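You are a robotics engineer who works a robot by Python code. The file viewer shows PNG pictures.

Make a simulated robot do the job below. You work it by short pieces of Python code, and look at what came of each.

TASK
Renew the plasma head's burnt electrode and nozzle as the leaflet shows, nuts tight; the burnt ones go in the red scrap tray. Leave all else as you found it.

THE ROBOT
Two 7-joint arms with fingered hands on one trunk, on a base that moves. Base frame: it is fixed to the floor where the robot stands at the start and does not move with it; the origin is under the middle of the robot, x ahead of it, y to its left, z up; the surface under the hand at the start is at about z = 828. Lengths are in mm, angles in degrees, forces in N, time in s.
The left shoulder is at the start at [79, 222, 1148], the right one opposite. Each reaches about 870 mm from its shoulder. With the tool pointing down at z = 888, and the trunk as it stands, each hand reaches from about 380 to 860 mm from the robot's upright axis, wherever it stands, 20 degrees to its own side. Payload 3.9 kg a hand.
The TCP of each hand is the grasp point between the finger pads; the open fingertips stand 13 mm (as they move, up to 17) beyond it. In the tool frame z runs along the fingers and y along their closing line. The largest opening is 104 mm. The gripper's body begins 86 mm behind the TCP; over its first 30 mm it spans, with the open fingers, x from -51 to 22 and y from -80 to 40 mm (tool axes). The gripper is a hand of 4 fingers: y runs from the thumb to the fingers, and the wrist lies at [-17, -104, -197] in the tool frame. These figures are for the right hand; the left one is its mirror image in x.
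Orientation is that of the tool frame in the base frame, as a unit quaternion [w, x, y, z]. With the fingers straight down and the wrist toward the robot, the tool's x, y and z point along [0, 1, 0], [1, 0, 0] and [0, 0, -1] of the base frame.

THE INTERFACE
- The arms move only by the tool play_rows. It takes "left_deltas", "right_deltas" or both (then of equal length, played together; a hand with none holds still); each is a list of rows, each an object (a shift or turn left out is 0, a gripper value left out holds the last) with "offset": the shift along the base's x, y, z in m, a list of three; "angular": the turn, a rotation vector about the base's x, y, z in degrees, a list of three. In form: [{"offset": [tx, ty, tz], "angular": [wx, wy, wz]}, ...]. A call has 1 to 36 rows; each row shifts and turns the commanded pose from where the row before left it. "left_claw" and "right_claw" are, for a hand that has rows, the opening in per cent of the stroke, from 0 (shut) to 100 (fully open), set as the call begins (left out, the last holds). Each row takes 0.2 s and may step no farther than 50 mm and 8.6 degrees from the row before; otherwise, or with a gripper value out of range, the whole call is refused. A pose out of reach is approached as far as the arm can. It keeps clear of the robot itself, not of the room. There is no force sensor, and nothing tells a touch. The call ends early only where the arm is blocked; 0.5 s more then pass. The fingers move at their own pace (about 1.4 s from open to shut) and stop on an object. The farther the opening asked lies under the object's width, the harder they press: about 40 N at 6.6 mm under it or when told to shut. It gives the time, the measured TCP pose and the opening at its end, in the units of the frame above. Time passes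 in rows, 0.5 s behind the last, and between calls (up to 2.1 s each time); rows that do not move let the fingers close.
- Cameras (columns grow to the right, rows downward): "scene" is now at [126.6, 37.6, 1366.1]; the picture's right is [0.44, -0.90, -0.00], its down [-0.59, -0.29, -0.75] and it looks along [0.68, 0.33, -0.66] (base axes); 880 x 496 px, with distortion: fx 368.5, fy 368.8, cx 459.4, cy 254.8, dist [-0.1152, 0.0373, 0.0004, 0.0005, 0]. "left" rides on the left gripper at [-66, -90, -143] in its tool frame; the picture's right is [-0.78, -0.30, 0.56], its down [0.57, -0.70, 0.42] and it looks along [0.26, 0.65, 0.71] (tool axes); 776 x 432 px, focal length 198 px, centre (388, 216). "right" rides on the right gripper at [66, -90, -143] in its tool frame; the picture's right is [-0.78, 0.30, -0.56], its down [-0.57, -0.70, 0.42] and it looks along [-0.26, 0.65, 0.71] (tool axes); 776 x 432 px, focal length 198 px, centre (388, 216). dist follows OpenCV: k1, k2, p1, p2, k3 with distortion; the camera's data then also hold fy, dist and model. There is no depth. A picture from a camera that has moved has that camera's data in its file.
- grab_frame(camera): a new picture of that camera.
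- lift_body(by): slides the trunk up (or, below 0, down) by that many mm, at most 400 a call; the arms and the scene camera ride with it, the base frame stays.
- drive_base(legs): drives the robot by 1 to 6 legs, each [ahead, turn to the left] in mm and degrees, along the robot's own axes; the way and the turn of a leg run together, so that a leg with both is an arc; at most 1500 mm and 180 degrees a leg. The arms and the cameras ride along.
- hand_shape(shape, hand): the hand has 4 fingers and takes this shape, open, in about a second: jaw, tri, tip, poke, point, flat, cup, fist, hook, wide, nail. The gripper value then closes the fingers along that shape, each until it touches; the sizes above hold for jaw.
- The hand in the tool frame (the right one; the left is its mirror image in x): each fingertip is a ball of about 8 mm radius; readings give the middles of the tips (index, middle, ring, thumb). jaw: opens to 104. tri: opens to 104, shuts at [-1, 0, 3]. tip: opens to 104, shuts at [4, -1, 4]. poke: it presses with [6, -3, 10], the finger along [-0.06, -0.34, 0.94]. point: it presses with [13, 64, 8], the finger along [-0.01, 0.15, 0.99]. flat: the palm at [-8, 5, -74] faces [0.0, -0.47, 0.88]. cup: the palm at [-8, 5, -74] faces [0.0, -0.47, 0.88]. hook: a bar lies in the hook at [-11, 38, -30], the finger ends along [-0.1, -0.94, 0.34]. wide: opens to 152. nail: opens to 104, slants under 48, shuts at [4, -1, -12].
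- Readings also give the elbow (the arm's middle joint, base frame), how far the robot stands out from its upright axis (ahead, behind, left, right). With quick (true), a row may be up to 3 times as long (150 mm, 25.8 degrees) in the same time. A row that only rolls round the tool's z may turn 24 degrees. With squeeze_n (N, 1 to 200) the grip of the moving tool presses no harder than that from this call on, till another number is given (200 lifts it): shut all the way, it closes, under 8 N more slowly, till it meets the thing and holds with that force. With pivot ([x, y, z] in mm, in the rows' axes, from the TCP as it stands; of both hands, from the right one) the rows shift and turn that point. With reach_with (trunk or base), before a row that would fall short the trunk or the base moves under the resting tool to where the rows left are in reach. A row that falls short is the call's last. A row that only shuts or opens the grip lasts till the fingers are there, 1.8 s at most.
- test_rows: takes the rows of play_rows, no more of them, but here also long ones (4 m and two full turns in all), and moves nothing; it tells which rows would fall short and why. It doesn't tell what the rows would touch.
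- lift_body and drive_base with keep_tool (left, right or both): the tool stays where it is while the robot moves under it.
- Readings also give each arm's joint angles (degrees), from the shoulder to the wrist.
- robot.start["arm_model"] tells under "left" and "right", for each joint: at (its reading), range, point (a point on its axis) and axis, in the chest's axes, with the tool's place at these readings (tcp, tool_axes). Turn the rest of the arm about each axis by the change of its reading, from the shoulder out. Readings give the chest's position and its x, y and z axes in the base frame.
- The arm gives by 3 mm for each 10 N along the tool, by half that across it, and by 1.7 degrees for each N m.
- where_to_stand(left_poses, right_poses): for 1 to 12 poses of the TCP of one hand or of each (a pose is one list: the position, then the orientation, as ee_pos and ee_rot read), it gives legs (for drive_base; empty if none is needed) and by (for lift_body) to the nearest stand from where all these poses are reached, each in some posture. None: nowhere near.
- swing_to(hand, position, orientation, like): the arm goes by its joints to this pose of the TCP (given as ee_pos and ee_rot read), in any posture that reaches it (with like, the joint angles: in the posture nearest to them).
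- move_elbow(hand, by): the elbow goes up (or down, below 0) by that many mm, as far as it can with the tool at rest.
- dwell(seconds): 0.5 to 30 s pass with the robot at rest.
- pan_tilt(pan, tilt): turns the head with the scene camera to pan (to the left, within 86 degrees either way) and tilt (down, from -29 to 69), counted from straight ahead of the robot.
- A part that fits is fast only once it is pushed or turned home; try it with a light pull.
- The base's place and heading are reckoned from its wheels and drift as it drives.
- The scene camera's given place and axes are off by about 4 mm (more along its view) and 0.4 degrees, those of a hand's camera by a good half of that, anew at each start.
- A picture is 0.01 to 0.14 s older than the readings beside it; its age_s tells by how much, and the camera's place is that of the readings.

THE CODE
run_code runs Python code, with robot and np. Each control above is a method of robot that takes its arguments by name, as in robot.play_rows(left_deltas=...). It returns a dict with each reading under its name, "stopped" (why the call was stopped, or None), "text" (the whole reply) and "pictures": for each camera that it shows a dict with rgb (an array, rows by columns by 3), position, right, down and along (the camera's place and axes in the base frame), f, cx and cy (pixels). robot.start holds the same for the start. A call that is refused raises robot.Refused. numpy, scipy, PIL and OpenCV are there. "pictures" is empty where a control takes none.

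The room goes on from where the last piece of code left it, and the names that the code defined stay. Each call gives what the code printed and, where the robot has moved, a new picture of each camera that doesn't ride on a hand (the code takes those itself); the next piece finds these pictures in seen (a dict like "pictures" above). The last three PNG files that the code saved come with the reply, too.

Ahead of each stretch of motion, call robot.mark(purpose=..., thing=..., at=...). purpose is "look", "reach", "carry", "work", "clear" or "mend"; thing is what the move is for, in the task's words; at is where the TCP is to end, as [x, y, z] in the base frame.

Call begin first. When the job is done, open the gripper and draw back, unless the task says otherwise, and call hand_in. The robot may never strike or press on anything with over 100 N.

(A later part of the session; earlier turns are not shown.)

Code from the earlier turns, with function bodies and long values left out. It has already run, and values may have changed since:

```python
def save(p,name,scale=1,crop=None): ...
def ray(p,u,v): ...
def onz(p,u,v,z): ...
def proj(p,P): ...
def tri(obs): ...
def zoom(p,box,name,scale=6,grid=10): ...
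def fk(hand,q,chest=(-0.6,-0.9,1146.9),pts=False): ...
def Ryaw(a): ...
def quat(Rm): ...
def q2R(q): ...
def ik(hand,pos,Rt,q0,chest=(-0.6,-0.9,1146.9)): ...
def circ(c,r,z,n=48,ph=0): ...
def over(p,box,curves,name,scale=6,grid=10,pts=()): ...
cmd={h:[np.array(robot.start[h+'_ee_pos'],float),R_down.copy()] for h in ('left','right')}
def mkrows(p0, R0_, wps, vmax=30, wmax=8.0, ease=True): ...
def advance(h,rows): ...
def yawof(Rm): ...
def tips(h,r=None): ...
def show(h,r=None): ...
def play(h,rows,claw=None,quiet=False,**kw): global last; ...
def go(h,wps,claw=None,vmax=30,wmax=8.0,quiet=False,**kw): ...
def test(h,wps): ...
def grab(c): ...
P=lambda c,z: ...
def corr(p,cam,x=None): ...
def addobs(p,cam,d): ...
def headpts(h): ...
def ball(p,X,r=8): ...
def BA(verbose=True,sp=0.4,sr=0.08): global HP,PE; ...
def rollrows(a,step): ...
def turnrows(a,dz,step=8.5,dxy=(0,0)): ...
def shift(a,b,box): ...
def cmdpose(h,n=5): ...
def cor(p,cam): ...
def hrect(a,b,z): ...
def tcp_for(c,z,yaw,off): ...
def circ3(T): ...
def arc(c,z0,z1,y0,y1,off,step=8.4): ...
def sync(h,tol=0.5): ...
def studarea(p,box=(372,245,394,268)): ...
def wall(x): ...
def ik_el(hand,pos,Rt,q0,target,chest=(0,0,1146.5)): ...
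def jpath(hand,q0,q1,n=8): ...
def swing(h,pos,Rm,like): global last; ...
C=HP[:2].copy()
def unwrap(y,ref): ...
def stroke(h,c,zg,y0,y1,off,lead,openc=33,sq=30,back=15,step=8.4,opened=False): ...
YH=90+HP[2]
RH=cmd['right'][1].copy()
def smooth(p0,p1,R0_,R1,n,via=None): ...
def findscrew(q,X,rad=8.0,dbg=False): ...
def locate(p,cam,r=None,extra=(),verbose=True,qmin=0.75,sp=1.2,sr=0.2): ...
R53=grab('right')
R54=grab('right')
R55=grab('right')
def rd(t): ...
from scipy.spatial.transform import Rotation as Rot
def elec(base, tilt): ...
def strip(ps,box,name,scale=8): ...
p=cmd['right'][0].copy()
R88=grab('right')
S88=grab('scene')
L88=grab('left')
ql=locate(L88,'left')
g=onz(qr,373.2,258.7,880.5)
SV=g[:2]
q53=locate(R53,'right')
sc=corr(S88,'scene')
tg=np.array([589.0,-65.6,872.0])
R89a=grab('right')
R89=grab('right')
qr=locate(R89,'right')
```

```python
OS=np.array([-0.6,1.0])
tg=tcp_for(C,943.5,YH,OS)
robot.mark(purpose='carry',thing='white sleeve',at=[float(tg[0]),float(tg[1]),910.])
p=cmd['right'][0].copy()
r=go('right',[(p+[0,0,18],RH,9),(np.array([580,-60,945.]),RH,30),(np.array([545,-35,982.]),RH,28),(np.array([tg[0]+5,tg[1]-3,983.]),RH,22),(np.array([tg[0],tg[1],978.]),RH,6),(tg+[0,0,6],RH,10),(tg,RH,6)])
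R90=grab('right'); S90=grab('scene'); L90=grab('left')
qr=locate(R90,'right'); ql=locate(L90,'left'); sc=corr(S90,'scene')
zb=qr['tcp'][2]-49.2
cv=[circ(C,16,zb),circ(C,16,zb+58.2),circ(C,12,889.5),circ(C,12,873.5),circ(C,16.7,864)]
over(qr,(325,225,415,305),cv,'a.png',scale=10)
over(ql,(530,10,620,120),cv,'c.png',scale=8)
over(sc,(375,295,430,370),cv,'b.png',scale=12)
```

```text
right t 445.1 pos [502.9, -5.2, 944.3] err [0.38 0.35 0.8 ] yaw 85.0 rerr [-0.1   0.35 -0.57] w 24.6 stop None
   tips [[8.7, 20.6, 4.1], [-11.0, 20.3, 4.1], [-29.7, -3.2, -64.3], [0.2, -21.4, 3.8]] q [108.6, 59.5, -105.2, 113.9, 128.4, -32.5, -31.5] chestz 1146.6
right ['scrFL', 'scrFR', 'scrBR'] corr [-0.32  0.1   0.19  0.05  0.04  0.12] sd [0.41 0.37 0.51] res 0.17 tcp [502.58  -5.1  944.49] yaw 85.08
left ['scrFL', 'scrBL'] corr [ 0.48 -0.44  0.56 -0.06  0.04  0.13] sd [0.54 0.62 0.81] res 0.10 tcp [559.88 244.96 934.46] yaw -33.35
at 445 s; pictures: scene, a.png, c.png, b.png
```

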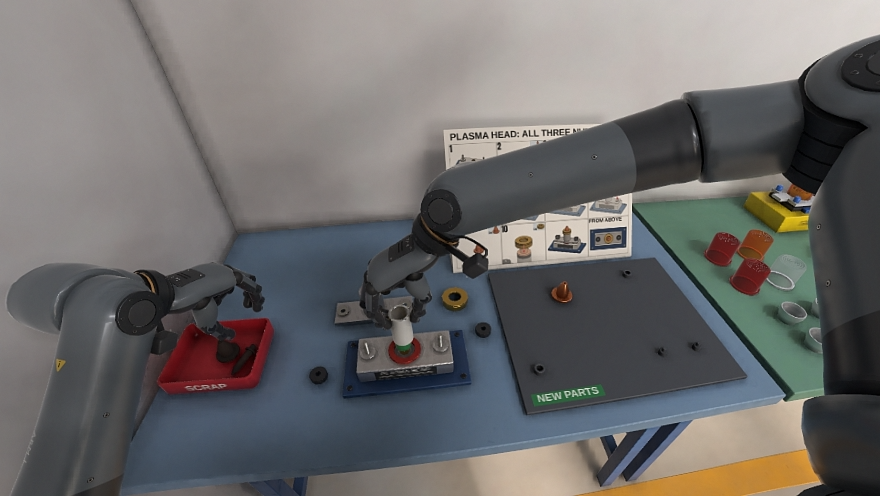

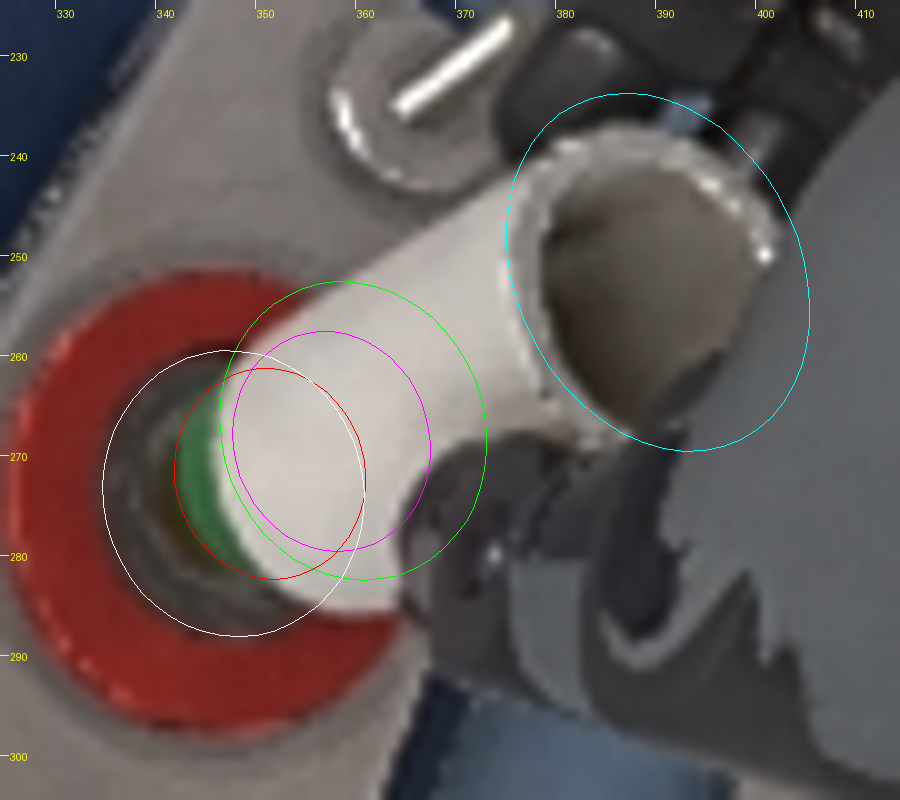

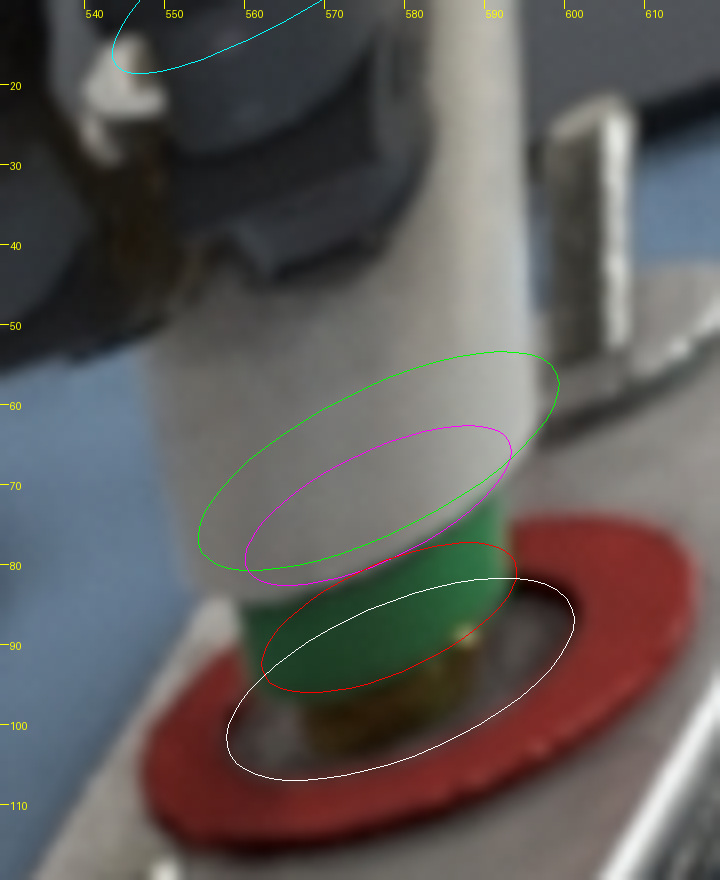

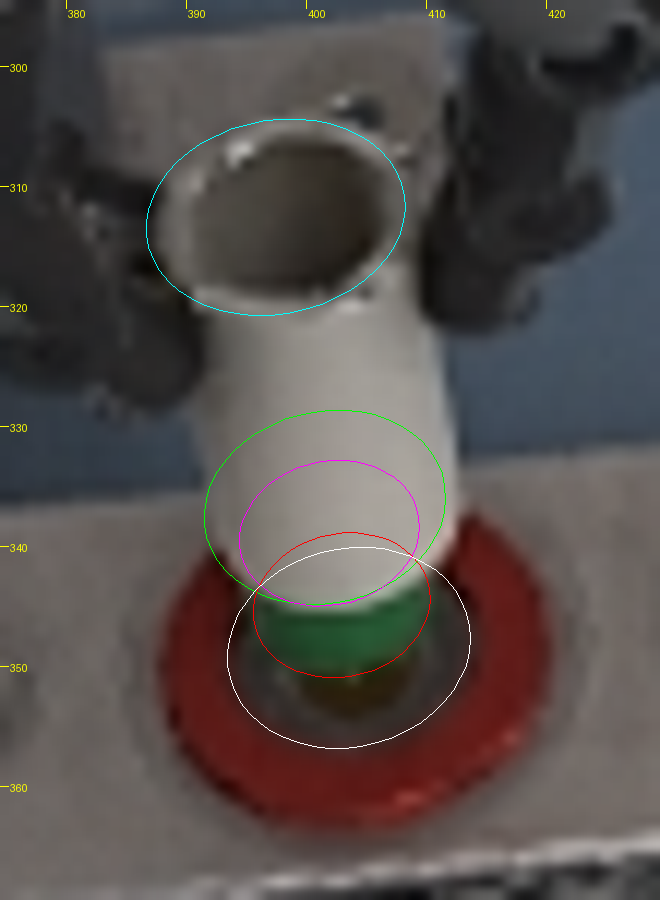

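```python
from scipy.optimize import least_squares
from scipy.spatial import cKDTree
def ring3(c,a,r,n=720):
    a=np.array(a,float);a/=np.linalg.norm(a);u=np.cross([0,1,0],a);u/=np.linalg.norm(u);v=np.cross(a,u)
    th=np.linspace(0,2*np.pi,n)
    return np.array(c)+r*(np.outer(np.cos(th),u)+np.outer(np.sin(th),v))
def dist2(cam,curve,pts):
    uv=np.asarray(proj(cam,curve)); pts=np.array(pts,float)
    a=uv[:-1];b=uv[1:];ab=b-a
    t=np.clip(((pts[:,None,:]-a)*ab).sum(-1)/((ab**2).sum(-1)+1e-12),0,1)
    d=pts[:,None,:]-(a+t[...,None]*ab); dn=np.linalg.norm(d,axis=-1); i=dn.argmin(1); k=np.arange(len(pts))
    s=np.sign(((pts-uv.mean(0))*d[k,i]).sum(-1))
    return dn[k,i]*s
def snap(cam,pts,center,rng=2.0):
    # refine edge points radially by the strongest colour gradient
    from scipy.ndimage import map_coordinates, gaussian_filter
    im=np.asarray(cam['rgb']).astype(float); out=[]
    for p_ in np.array(pts,float):
        n=p_-np.array(center); n/=np.linalg.norm(n); s=np.linspace(-rng,rng,41)
        pr=np.stack([map_coordinates(im[...,k],[p_[1]+s*n[1],p_[0]+s*n[0]],order=3) for k in range(3)],1)
        g=np.linalg.norm(np.gradient(pr,axis=0),axis=1); out.append(p_+s[g.argmax()]*n)
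    return np.array(out)
B={'r':(qr,[(345.7,268),(346.5,274),(349,279.5),(353,283.5),(358,285.6),(363,285.8)]),
   'l':(ql,[(552.3,81),(555,84.3),(560,85.2),(570,83),(580,78.3),(590,70.5),(595,65)]),
   's':(sc,[(394.5,343.5),(401,345.5),(407,344.3),(411.5,340.5)])}
T={'r':(qr,[(375.1,251),(377,242),(387,237),(398,241.5),(382,268)]),'s':(sc,[(387.5,314),(398,304.8),(407.8,311),(397,320.7)])}
def res(x):
    a=np.array([x[3],x[4],1]);a=a/np.linalg.norm(a);o=[]
    for k,(c_,pts) in B.items(): o+=list(dist2(c_,ring3(x[:3],a,x[6],90),pts))
    for k,(c_,pts) in T.items(): o+=list(dist2(c_,ring3(x[:3]+x[5]*a,a,x[6],90),pts))
    return np.array(o+[(x[6]-16)*2,(x[5]-58.2)*0.5])
s=least_squares(res,[504,-5.5,892,0,0,58.2,16]); print(s.x, np.abs(s.fun).max()); np.set_printoptions(precision=3); print(s.x[3:5]); np.set_printoptions(precision=2)
Gp={'l':(ql,[(560.5,93),(563,96.5),(570,97),(580,94),(590,86),(592.5,80)]),'r':(qr,[(342.3,270),(343.5,275),(347,280)]),'s':(sc,[(396,347),(402,351),(408,349)])}
def res2(x):
    o=[]
    for k,(c_,pts) in Gp.items(): o+=list(dist2(c_,ring3(x[:3],[0,0,1],x[3],90),pts))
    return np.array(o+[(x[3]-12)*1])
s2=least_squares(res2,[504,-5,873,12]); print(s2.x,np.abs(s2.fun).max())
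Rp={'l':(ql,[(557.7,101),(566,107),(580,104.5),(595,95),(601.3,87),(595,81.6)]),'r':(qr,[(334.7,273),(338,263),(345,259.7),(338,283),(348,288.3)]),'s':(sc,[(393.4,349),(402.5,356.8),(413.6,348)])}
def res3(x):
    o=[]
    for k,(c_,pts) in Rp.items(): o+=list(dist2(c_,ring3(x[:3],[0,0,1],x[3],90),pts))
    return np.array(o)
s3=least_squares(res3,[504,-5,864,16.7]); print(s3.x,np.abs(s3.fun).max())
```

```text
[505.84  -6.29 890.79   0.     0.02  58.72  16.21] 0.9259790253445213
[0.    0.022]
[504.21  -4.05 873.3   12.2 ] 0.6252085630605361
[503.23  -4.57 864.41  16.85] 0.7983883888833829
at 445 s; pictures: none, as the robot has not moved
```

```python
print([k for k in R90.keys()])
def camR(p): return np.array([p['right'],p['down'],p['along']]).T
Mt=np.array([[-0.78,0.30,-0.56],[-0.57,-0.70,0.42],[-0.26,0.65,0.71]]).T
for nm in ['R75','R79','R80','R81','R84','R86','R87','R88','R89','R90']:
    p_=globals()[nm]; print(nm,np.array(p_['position'])-RH@np.array([66,-90,-143.]),p_.get('age_s'))
R90b=grab('right'); print(np.array(R90b['position'])-RH@np.array([66,-90,-143.]))
print(np.array(qr['position'])-RH@np.array([66,-90,-143.]))
r_=robot.test_rows(right_deltas=[{}]); print(r_['text'])
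print(cmd['right'][0],cmdpose('right'))
strip([R89,R90,R90b],(325,220,415,305),'b.png',6)
```

```text
['position', 'right', 'down', 'along', 'f', 'cx', 'cy', 'age_s', 'rgb']
R75 [ 434.52 -222.12  913.8 ] 0.023
R79 [498.72  -6.12 917.4 ] 0.032
R80 [485.52  -4.72 901.3 ] 0.033
R81 [486.42  -5.52 886.6 ] 0.019
R84 [426.72 -89.42 850.8 ] 0.027
R86 [501.52  -6.42 938.9 ] 0.049
R87 [499.62  -6.02 886.6 ] 0.036
R88 [589.72 -65.42 896.7 ] 0.023
R89 [587.62 -63.42 872.8 ] 0.026
R90 [502.72  -5.72 942.8 ] 0.047
[502.72  -5.72 942.8 ]
[502.9   -5.26 945.31]
every row is in reach
right fingertips at the last pose, as now bent (base frame): [[495.0, 15.0, 939.0], [515.0, 14.0, 939.0], [532.0, -12.0, 1007.0], [501.0, -26.0, 940.0]]
[502.52  -5.55 943.5 ] [502.66  -5.84 943.28]
at 445 s; pictures: scene, b.png
```

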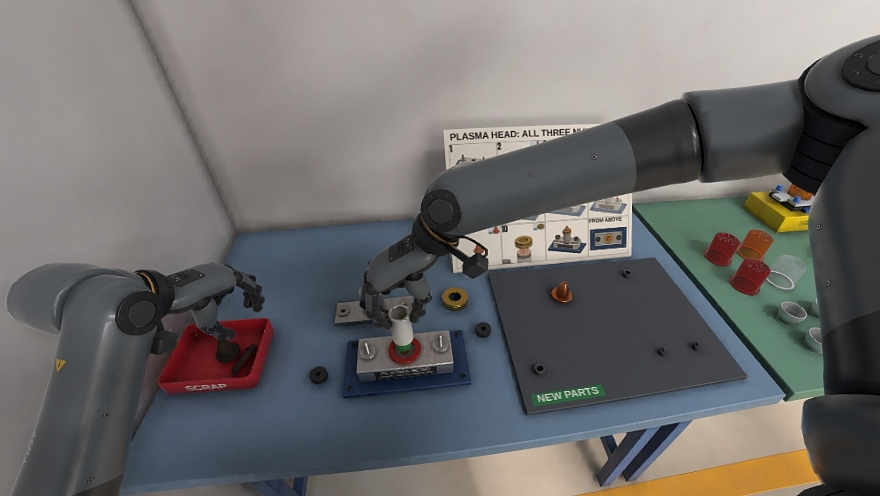

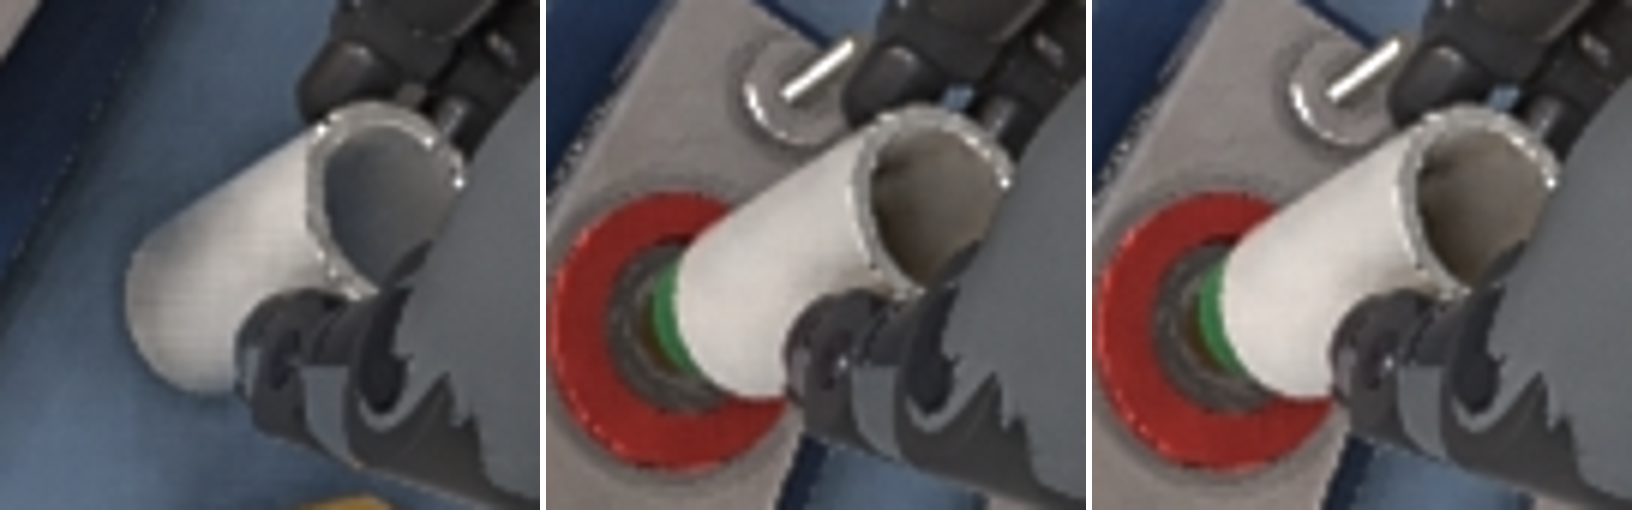

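```python
p=cmd['right'][0].copy()
robot.mark(purpose='carry',thing='white sleeve',at=[float(p[0]-2.3),float(p[1]+1.5),910.])
r=go('right',[(p+[-1.7,1.8,0],RH,3),(p+[-1.7,1.8,-0.5],RH,3),(p+[-1.7,1.8,-8],RH,2)])
def look3(cv,boxes=((325,225,415,305),(530,10,620,120),(375,295,430,370)),sc_=(10,8,12)):
    global qr,ql,sc,Rn,Sn,Ln
    Rn=grab('right'); Sn=grab('scene'); Ln=grab('left')
    qr=locate(Rn,'right'); ql=locate(Ln,'left',verbose=False); sc=corr(Sn,'scene')
    over(qr,boxes[0],cv,'a.png',scale=sc_[0]); over(ql,boxes[1],cv,'c.png',scale=sc_[1]); over(sc,boxes[2],cv,'b.png',scale=sc_[2])
look3([circ(C,16,883),circ(C,16,941.2),circ(C,12,873.5),circ(C,16.7,864)])
```

```text
right t 446.6 pos [500.9, -2.7, 939.2] err [0.08 1.05 3.7 ] yaw 85.0 rerr [-0.34  0.13 -0.57] w 24.1 stop None
   tips [[8.7, 20.6, 4.1], [-11.0, 20.3, 4.1], [-29.7, -3.2, -64.3], [1.1, -21.0, 3.7]] q [109.7, 58.6, -106.7, 114.1, 128.9, -31.2, -31.4] chestz 1146.4
right ['scrFL', 'scrFR', 'scrBR'] corr [-0.9  -0.94 -0.17 -0.05  0.04 -0.06] sd [0.4  0.36 0.5 ] res 0.04 tcp [500.    -3.64 939.03] yaw 84.90
at 447 s; pictures: scene, a.png, c.png, b.png
```

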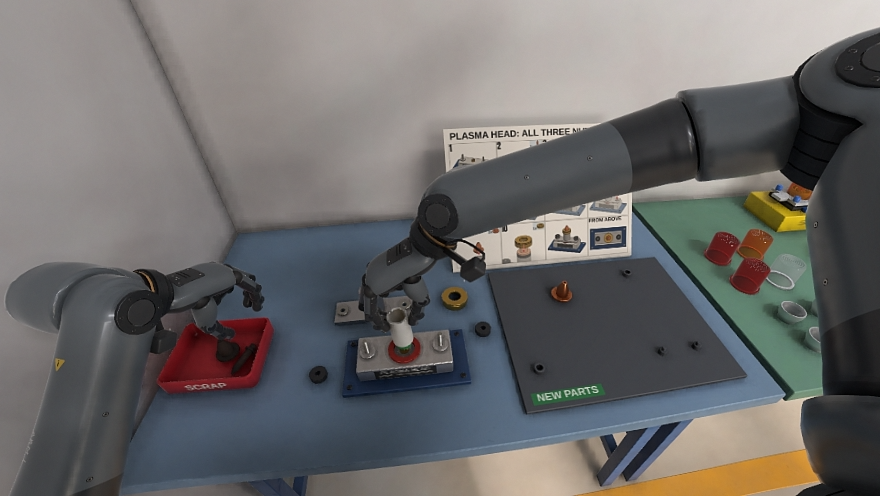

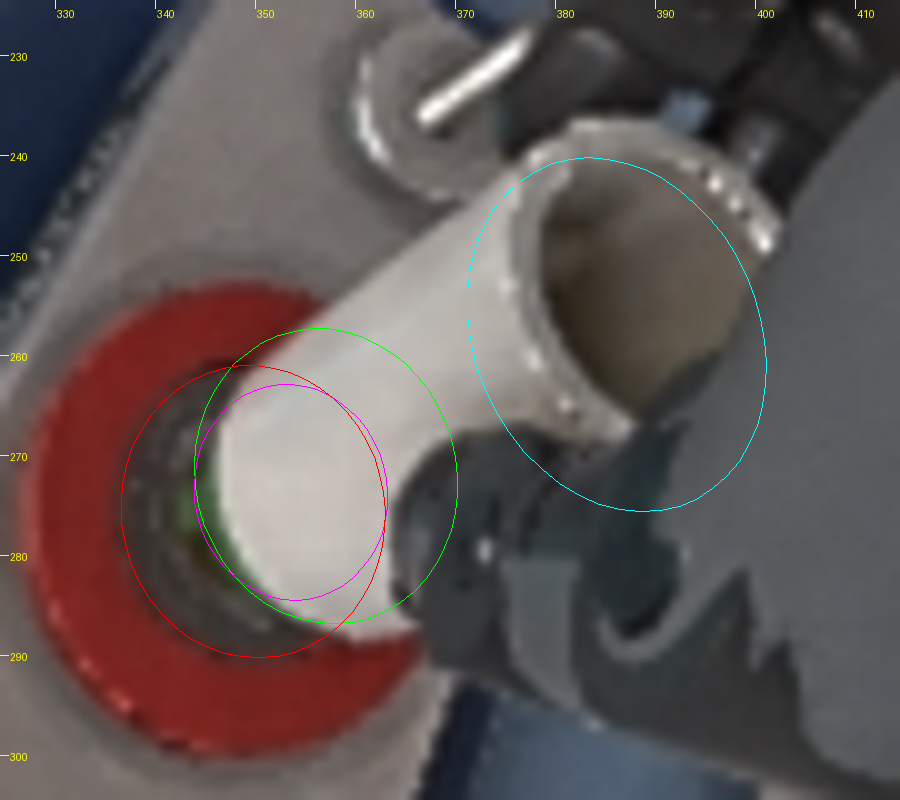

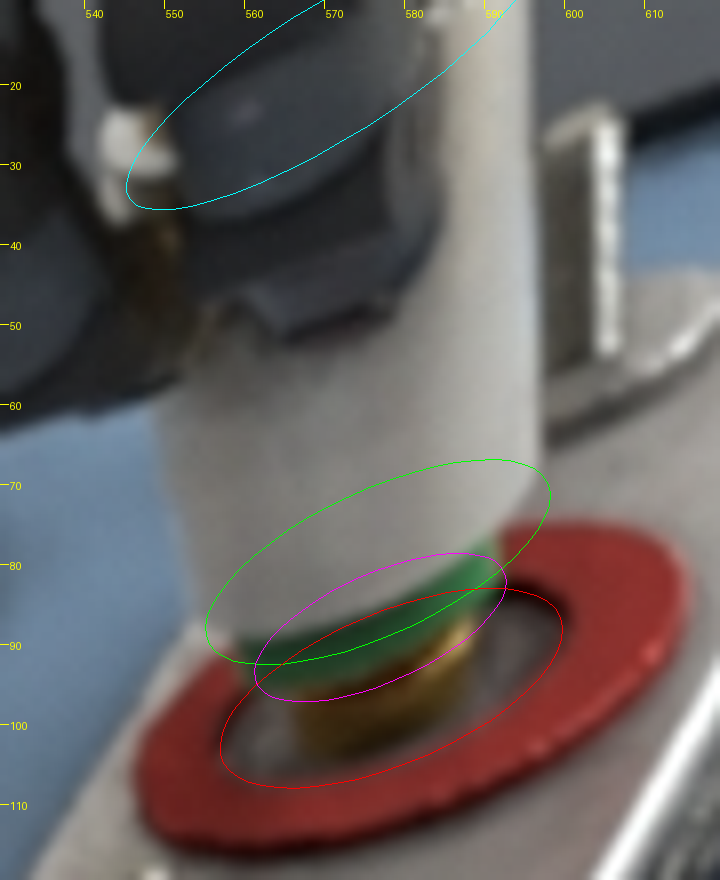

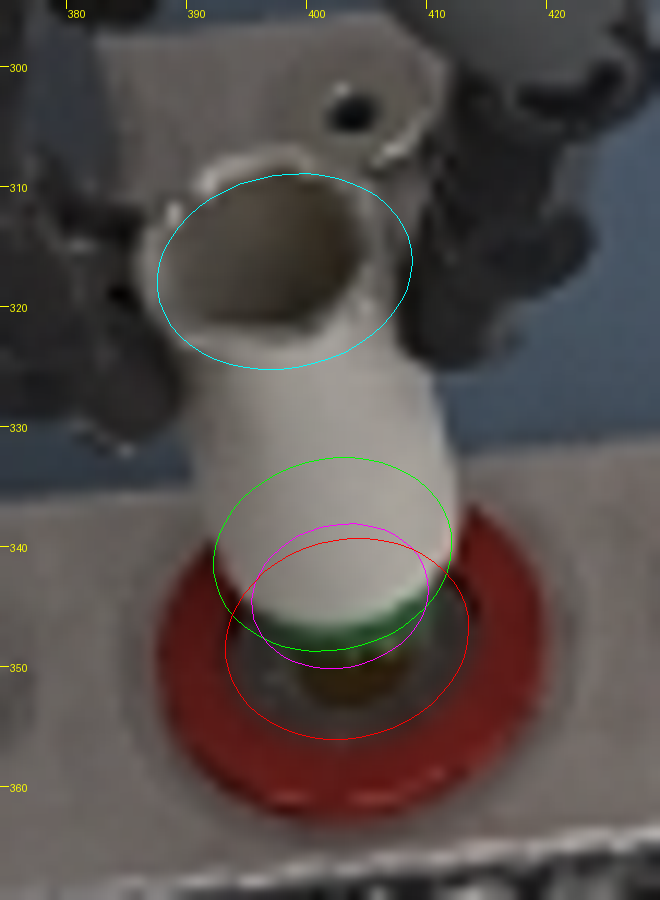

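```python
R91,S91,L91=Rn,Sn,Ln
def bright(p,g=0.65):
    q_=dict(p); q_['rgb']=(255*(np.asarray(p['rgb'])/255.)**g).astype(np.uint8); return q_
strip([bright(L90),bright(L91)],(545,55,610,115),'c.png',12)
strip([bright(S90),bright(S91)],(385,325,425,365),'b.png',18)
strip([bright(R90),bright(R91)],(330,250,375,300),'a.png',16)
```

```text
at 447 s; pictures: c.png, b.png, a.png
```

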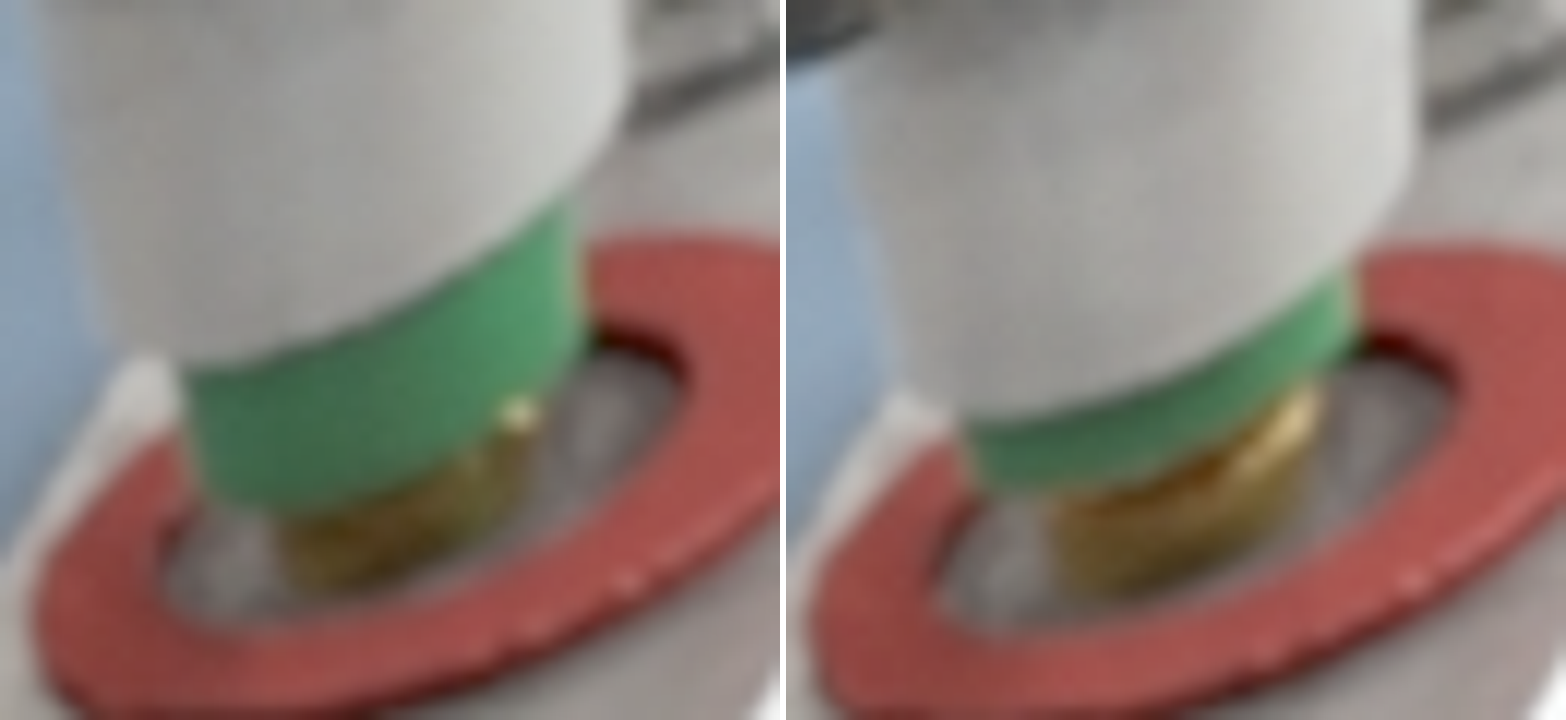

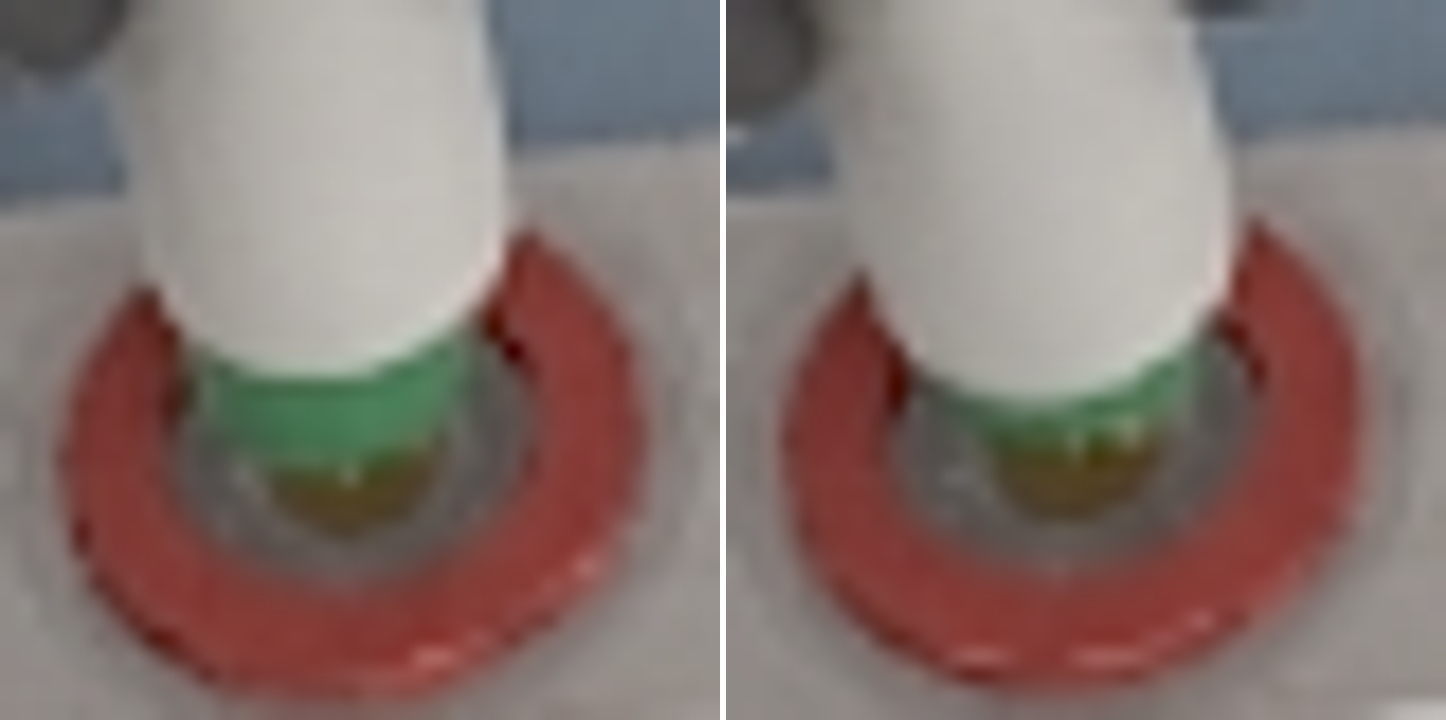

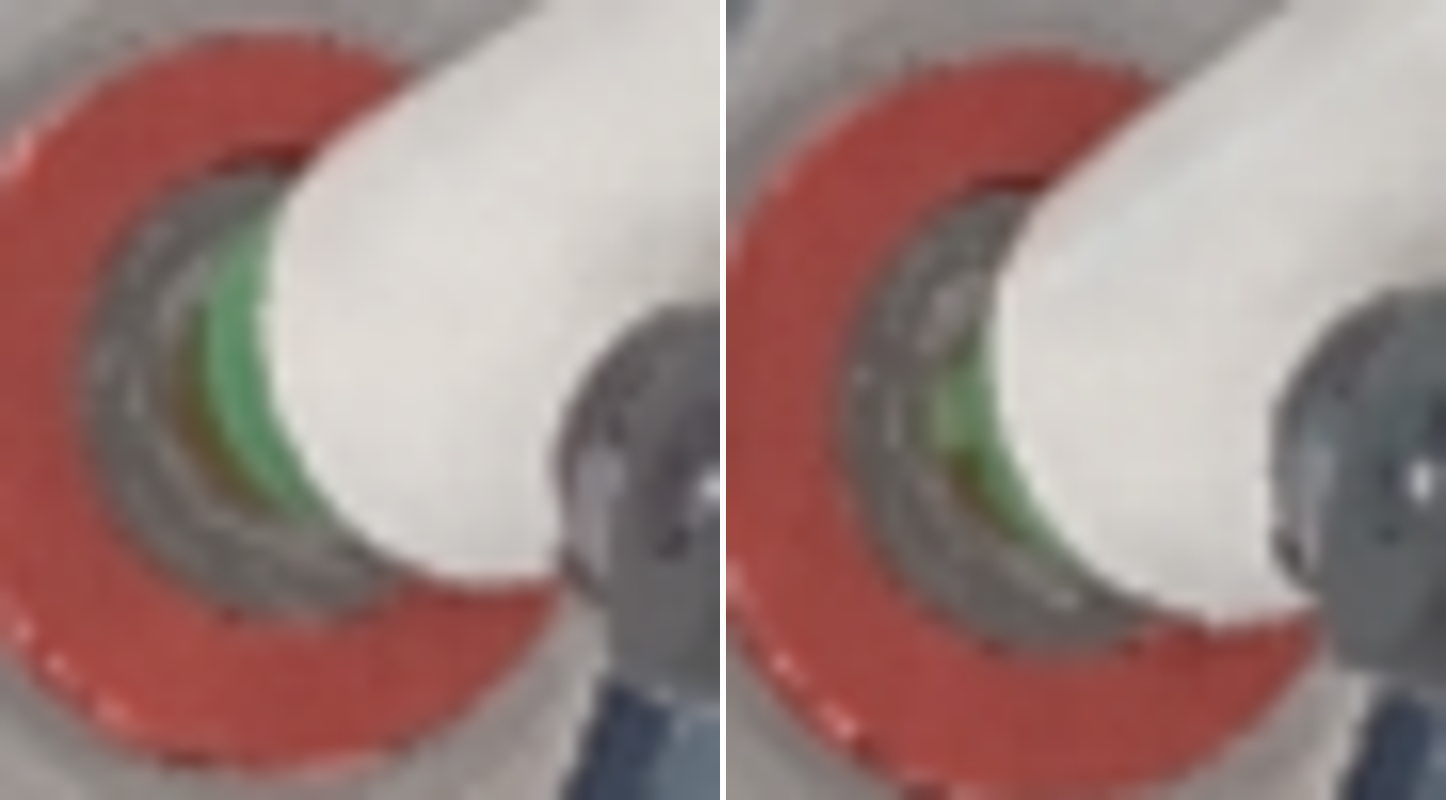

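```python
def fitsleeve(B,T,x0):
    def res(x):
        a=np.array([x[3],x[4],1]);a=a/np.linalg.norm(a);o=[]
        for k,(c_,pts) in B.items(): o+=list(dist2(c_,ring3(x[:3],a,x[6],90),pts))
        for k,(c_,pts) in T.items(): o+=list(dist2(c_,ring3(x[:3]+x[5]*a,a,x[6],90),pts))
        return np.array(o+[(x[6]-16.1)*2,(x[5]-58.5)*0.5])
    s=least_squares(res,list(x0)+[0,0,58.5,16.1]); print('bottom',s.x[:3],'tilt deg',np.degrees(s.x[3:5]),'L,R',s.x[5:],'res',np.abs(s.fun).max()); return s.x
B={'r':(qr,[(346.5,268),(346.8,274),(349,281),(353,285.6),(359,288.5),(365,287.8)]),
   'l':(ql,[(554,86),(558,89),(563,89.2),(572,87),(582,82),(590,76),(596.5,68)]),
   's':(sc,[(393.5,343),(401,346.7),(407,345),(411.8,340.5)])}
T={'r':(qr,[(375.3,251),(378,240),(386,236.3),(398,242),(384,268)]),'s':(sc,[(386,316),(397,306.7),(406.7,313),(396,323.3)])}
x=fitsleeve(B,T,[504,-5,887])
Gp={'l':(ql,[(559.5,93),(563,95.3),(570,94.6),(580,90.5),(588,85.5),(592,81)]),'r':(qr,[(344.5,274),(346,280),(349,283.5)]),'s':(sc,[(397,346.8),(403,348.8),(408,347.5)])}
def res2(x):
    o=[]
    for k,(c_,pts) in Gp.items(): o+=list(dist2(c_,ring3(x[:3],[x[3],x[4],1],12.1,90),pts))
    return np.array(o+[x[3]*3,x[4]*3])
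s2=least_squares(res2,[504,-5,874,0,0]); print(s2.x[:3],np.degrees(s2.x[3:]),np.abs(s2.fun).max())
print(cmd['right'][0],cmdpose('right'))
```

```text
bottom [504.85  -6.34 887.64] tilt deg [-1.38  4.17] L,R [58.71 16.21] res 0.5925955435368413
[504.25  -5.12 874.58] [ 3.59 -8.4 ] 0.5502865934039486
[500.82  -3.75 935.5 ] [500.92  -4.11 935.1 ]
at 447 s; pictures: scene
```

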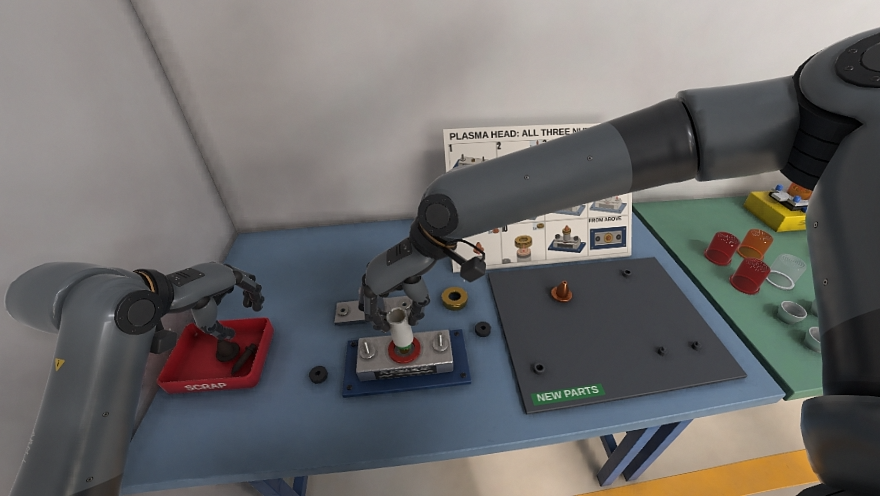

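```python
p=cmd['right'][0].copy()
robot.mark(purpose='mend',thing='white sleeve',at=[float(p[0]),float(p[1]-1),941.])
r=go('right',[(p+[0,-0.8,5.5],RH,3)])
look3([circ(C,12,873.5),circ(C,16.7,864)],boxes=((330,225,410,305),(535,45,615,115),(380,300,425,365)),sc_=(11,12,14))
```

```text
right t 447.4 pos [501.9, -4.2, 938.8] err [ 1.08  0.35 -2.2 ] yaw 84.8 rerr [-0.22  0.35 -0.68] w 24.0 stop None
   tips [[8.7, 20.6, 4.1], [-11.0, 20.3, 4.1], [-29.7, -3.2, -64.3], [0.6, -21.3, 4.1]] q [109.6, 59.0, -106.3, 114.2, 129.1, -31.6, -31.6] chestz 1145.0
right ['scrFL', 'scrFR', 'scrBR'] corr [-0.08  0.31 -0.12  0.   -0.    0.01] sd [0.4  0.36 0.5 ] res 0.06 tcp [501.82  -3.89 938.68] yaw 84.85
at 447 s; pictures: scene, a.png, c.png, b.png
```

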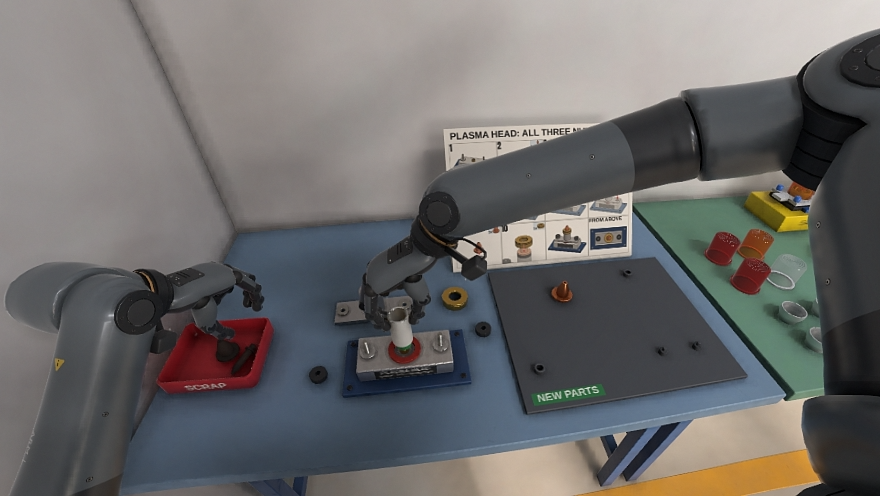

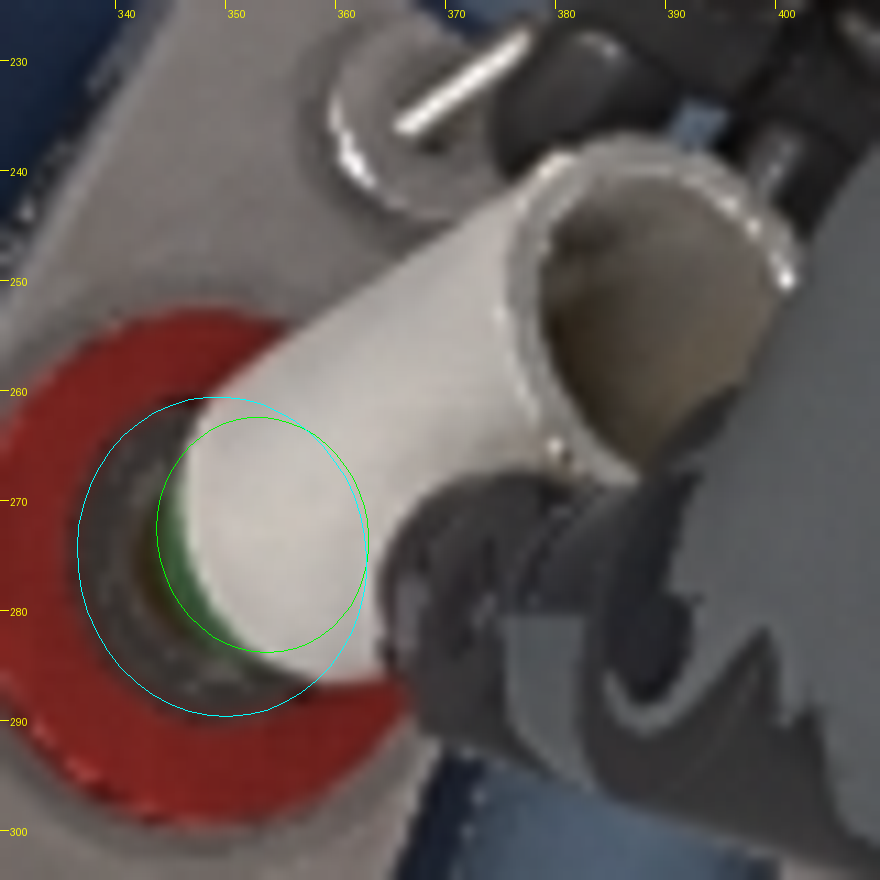

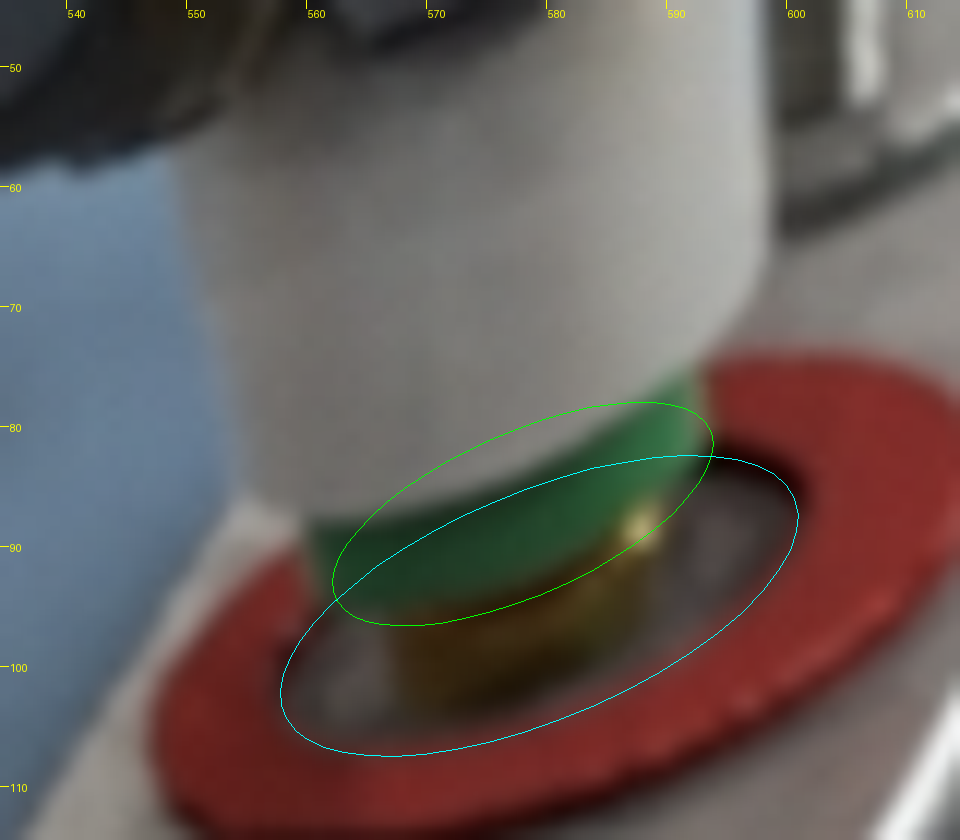

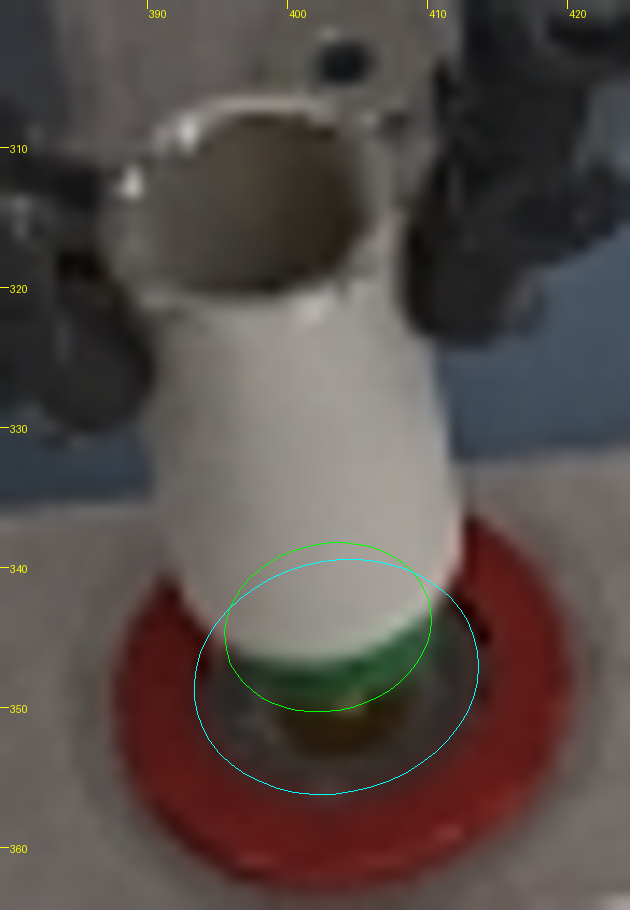

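```python
B={'r':(qr,[(346.4,268),(346.7,274),(349,280),(353,284.3),(359,286.6),(364,286.3)]),
   'l':(ql,[(555,85),(559,87.7),(564,87.7),(572,85.7),(582,80.7),(590,75),(598,67)]),
   's':(sc,[(393,343),(400,346.5),(407,345),(411.8,340.5)])}
T={'r':(qr,[(375.3,251),(378,240),(386,236.5),(398,242),(384,268)]),'s':(sc,[(386.7,315),(398,306.2),(407.7,313),(397,322.3)])}
x=fitsleeve(B,T,[504,-5,887])
Gp={'l':(ql,[(560.5,93),(564,95.4),(570,95),(580,91.7),(588,86.5),(593,81)]),'r':(qr,[(344.3,274),(345.8,280),(349.5,283.6)]),'s':(sc,[(397,347.6),(403,349.4),(408,347.8)])}
s2=least_squares(res2,[504,-5,874,0,0]); print(s2.x[:3],np.degrees(s2.x[3:]),np.abs(s2.fun).max())
```

```text
bottom [504.34  -5.72 888.65] tilt deg [-0.59  2.46] L,R [58.62 16.19] res 1.0080465531834666
[504.3   -5.15 873.88] [ 2.54 -6.4 ] 0.4699284050514141
at 447 s; pictures: none, as the robot has not moved
```

```python
Q=Rot.from_rotvec(np.radians([2.2,0.5,0])).as_matrix()
arm=np.array([-2.4,1.6,51.0])  # TCP relative to the mouth
d=Q@arm-arm+np.array([0,0.3,0.2]); print(d)
RS=Q@cmd['right'][1]
p=cmd['right'][0]+d
robot.mark(purpose='carry',thing='white sleeve',at=[float(p[0]),float(p[1]),910.])
rows=[(p,RS,1.2),(p+[0,0,-0.3],RS,1),(p+[0,0,-6],RS,1.5)]
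r=go('right',rows)
look3([circ(C,12,873.5),circ(C,16.7,864)],boxes=((330,225,410,305),(535,45,615,115),(380,300,425,365)),sc_=(11,12,14))
```

```text
[ 0.45 -1.66  0.24]
right t 449.0 pos [501.2, -5.2, 936.1] err [-0.07  1.01  0.86] yaw 84.8 rerr [-0.    0.12 -0.68] w 24.0 stop None
   tips [[8.7, 20.6, 4.1], [-11.0, 20.3, 4.1], [-29.7, -3.2, -64.3], [0.6, -21.3, 4.1]] q [106.7, 60.4, -104.7, 114.3, 130.1, -30.9, -34.2] chestz 1145.1
right ['scrFL', 'scrFR', 'scrBR'] corr [ 0.52 -0.2  -0.43 -0.02 -0.03 -0.02] sd [0.39 0.33 0.49] res 0.10 tcp [501.72  -5.4  935.67] yaw 84.81
at 449 s; pictures: scene, a.png, c.png, b.png
```

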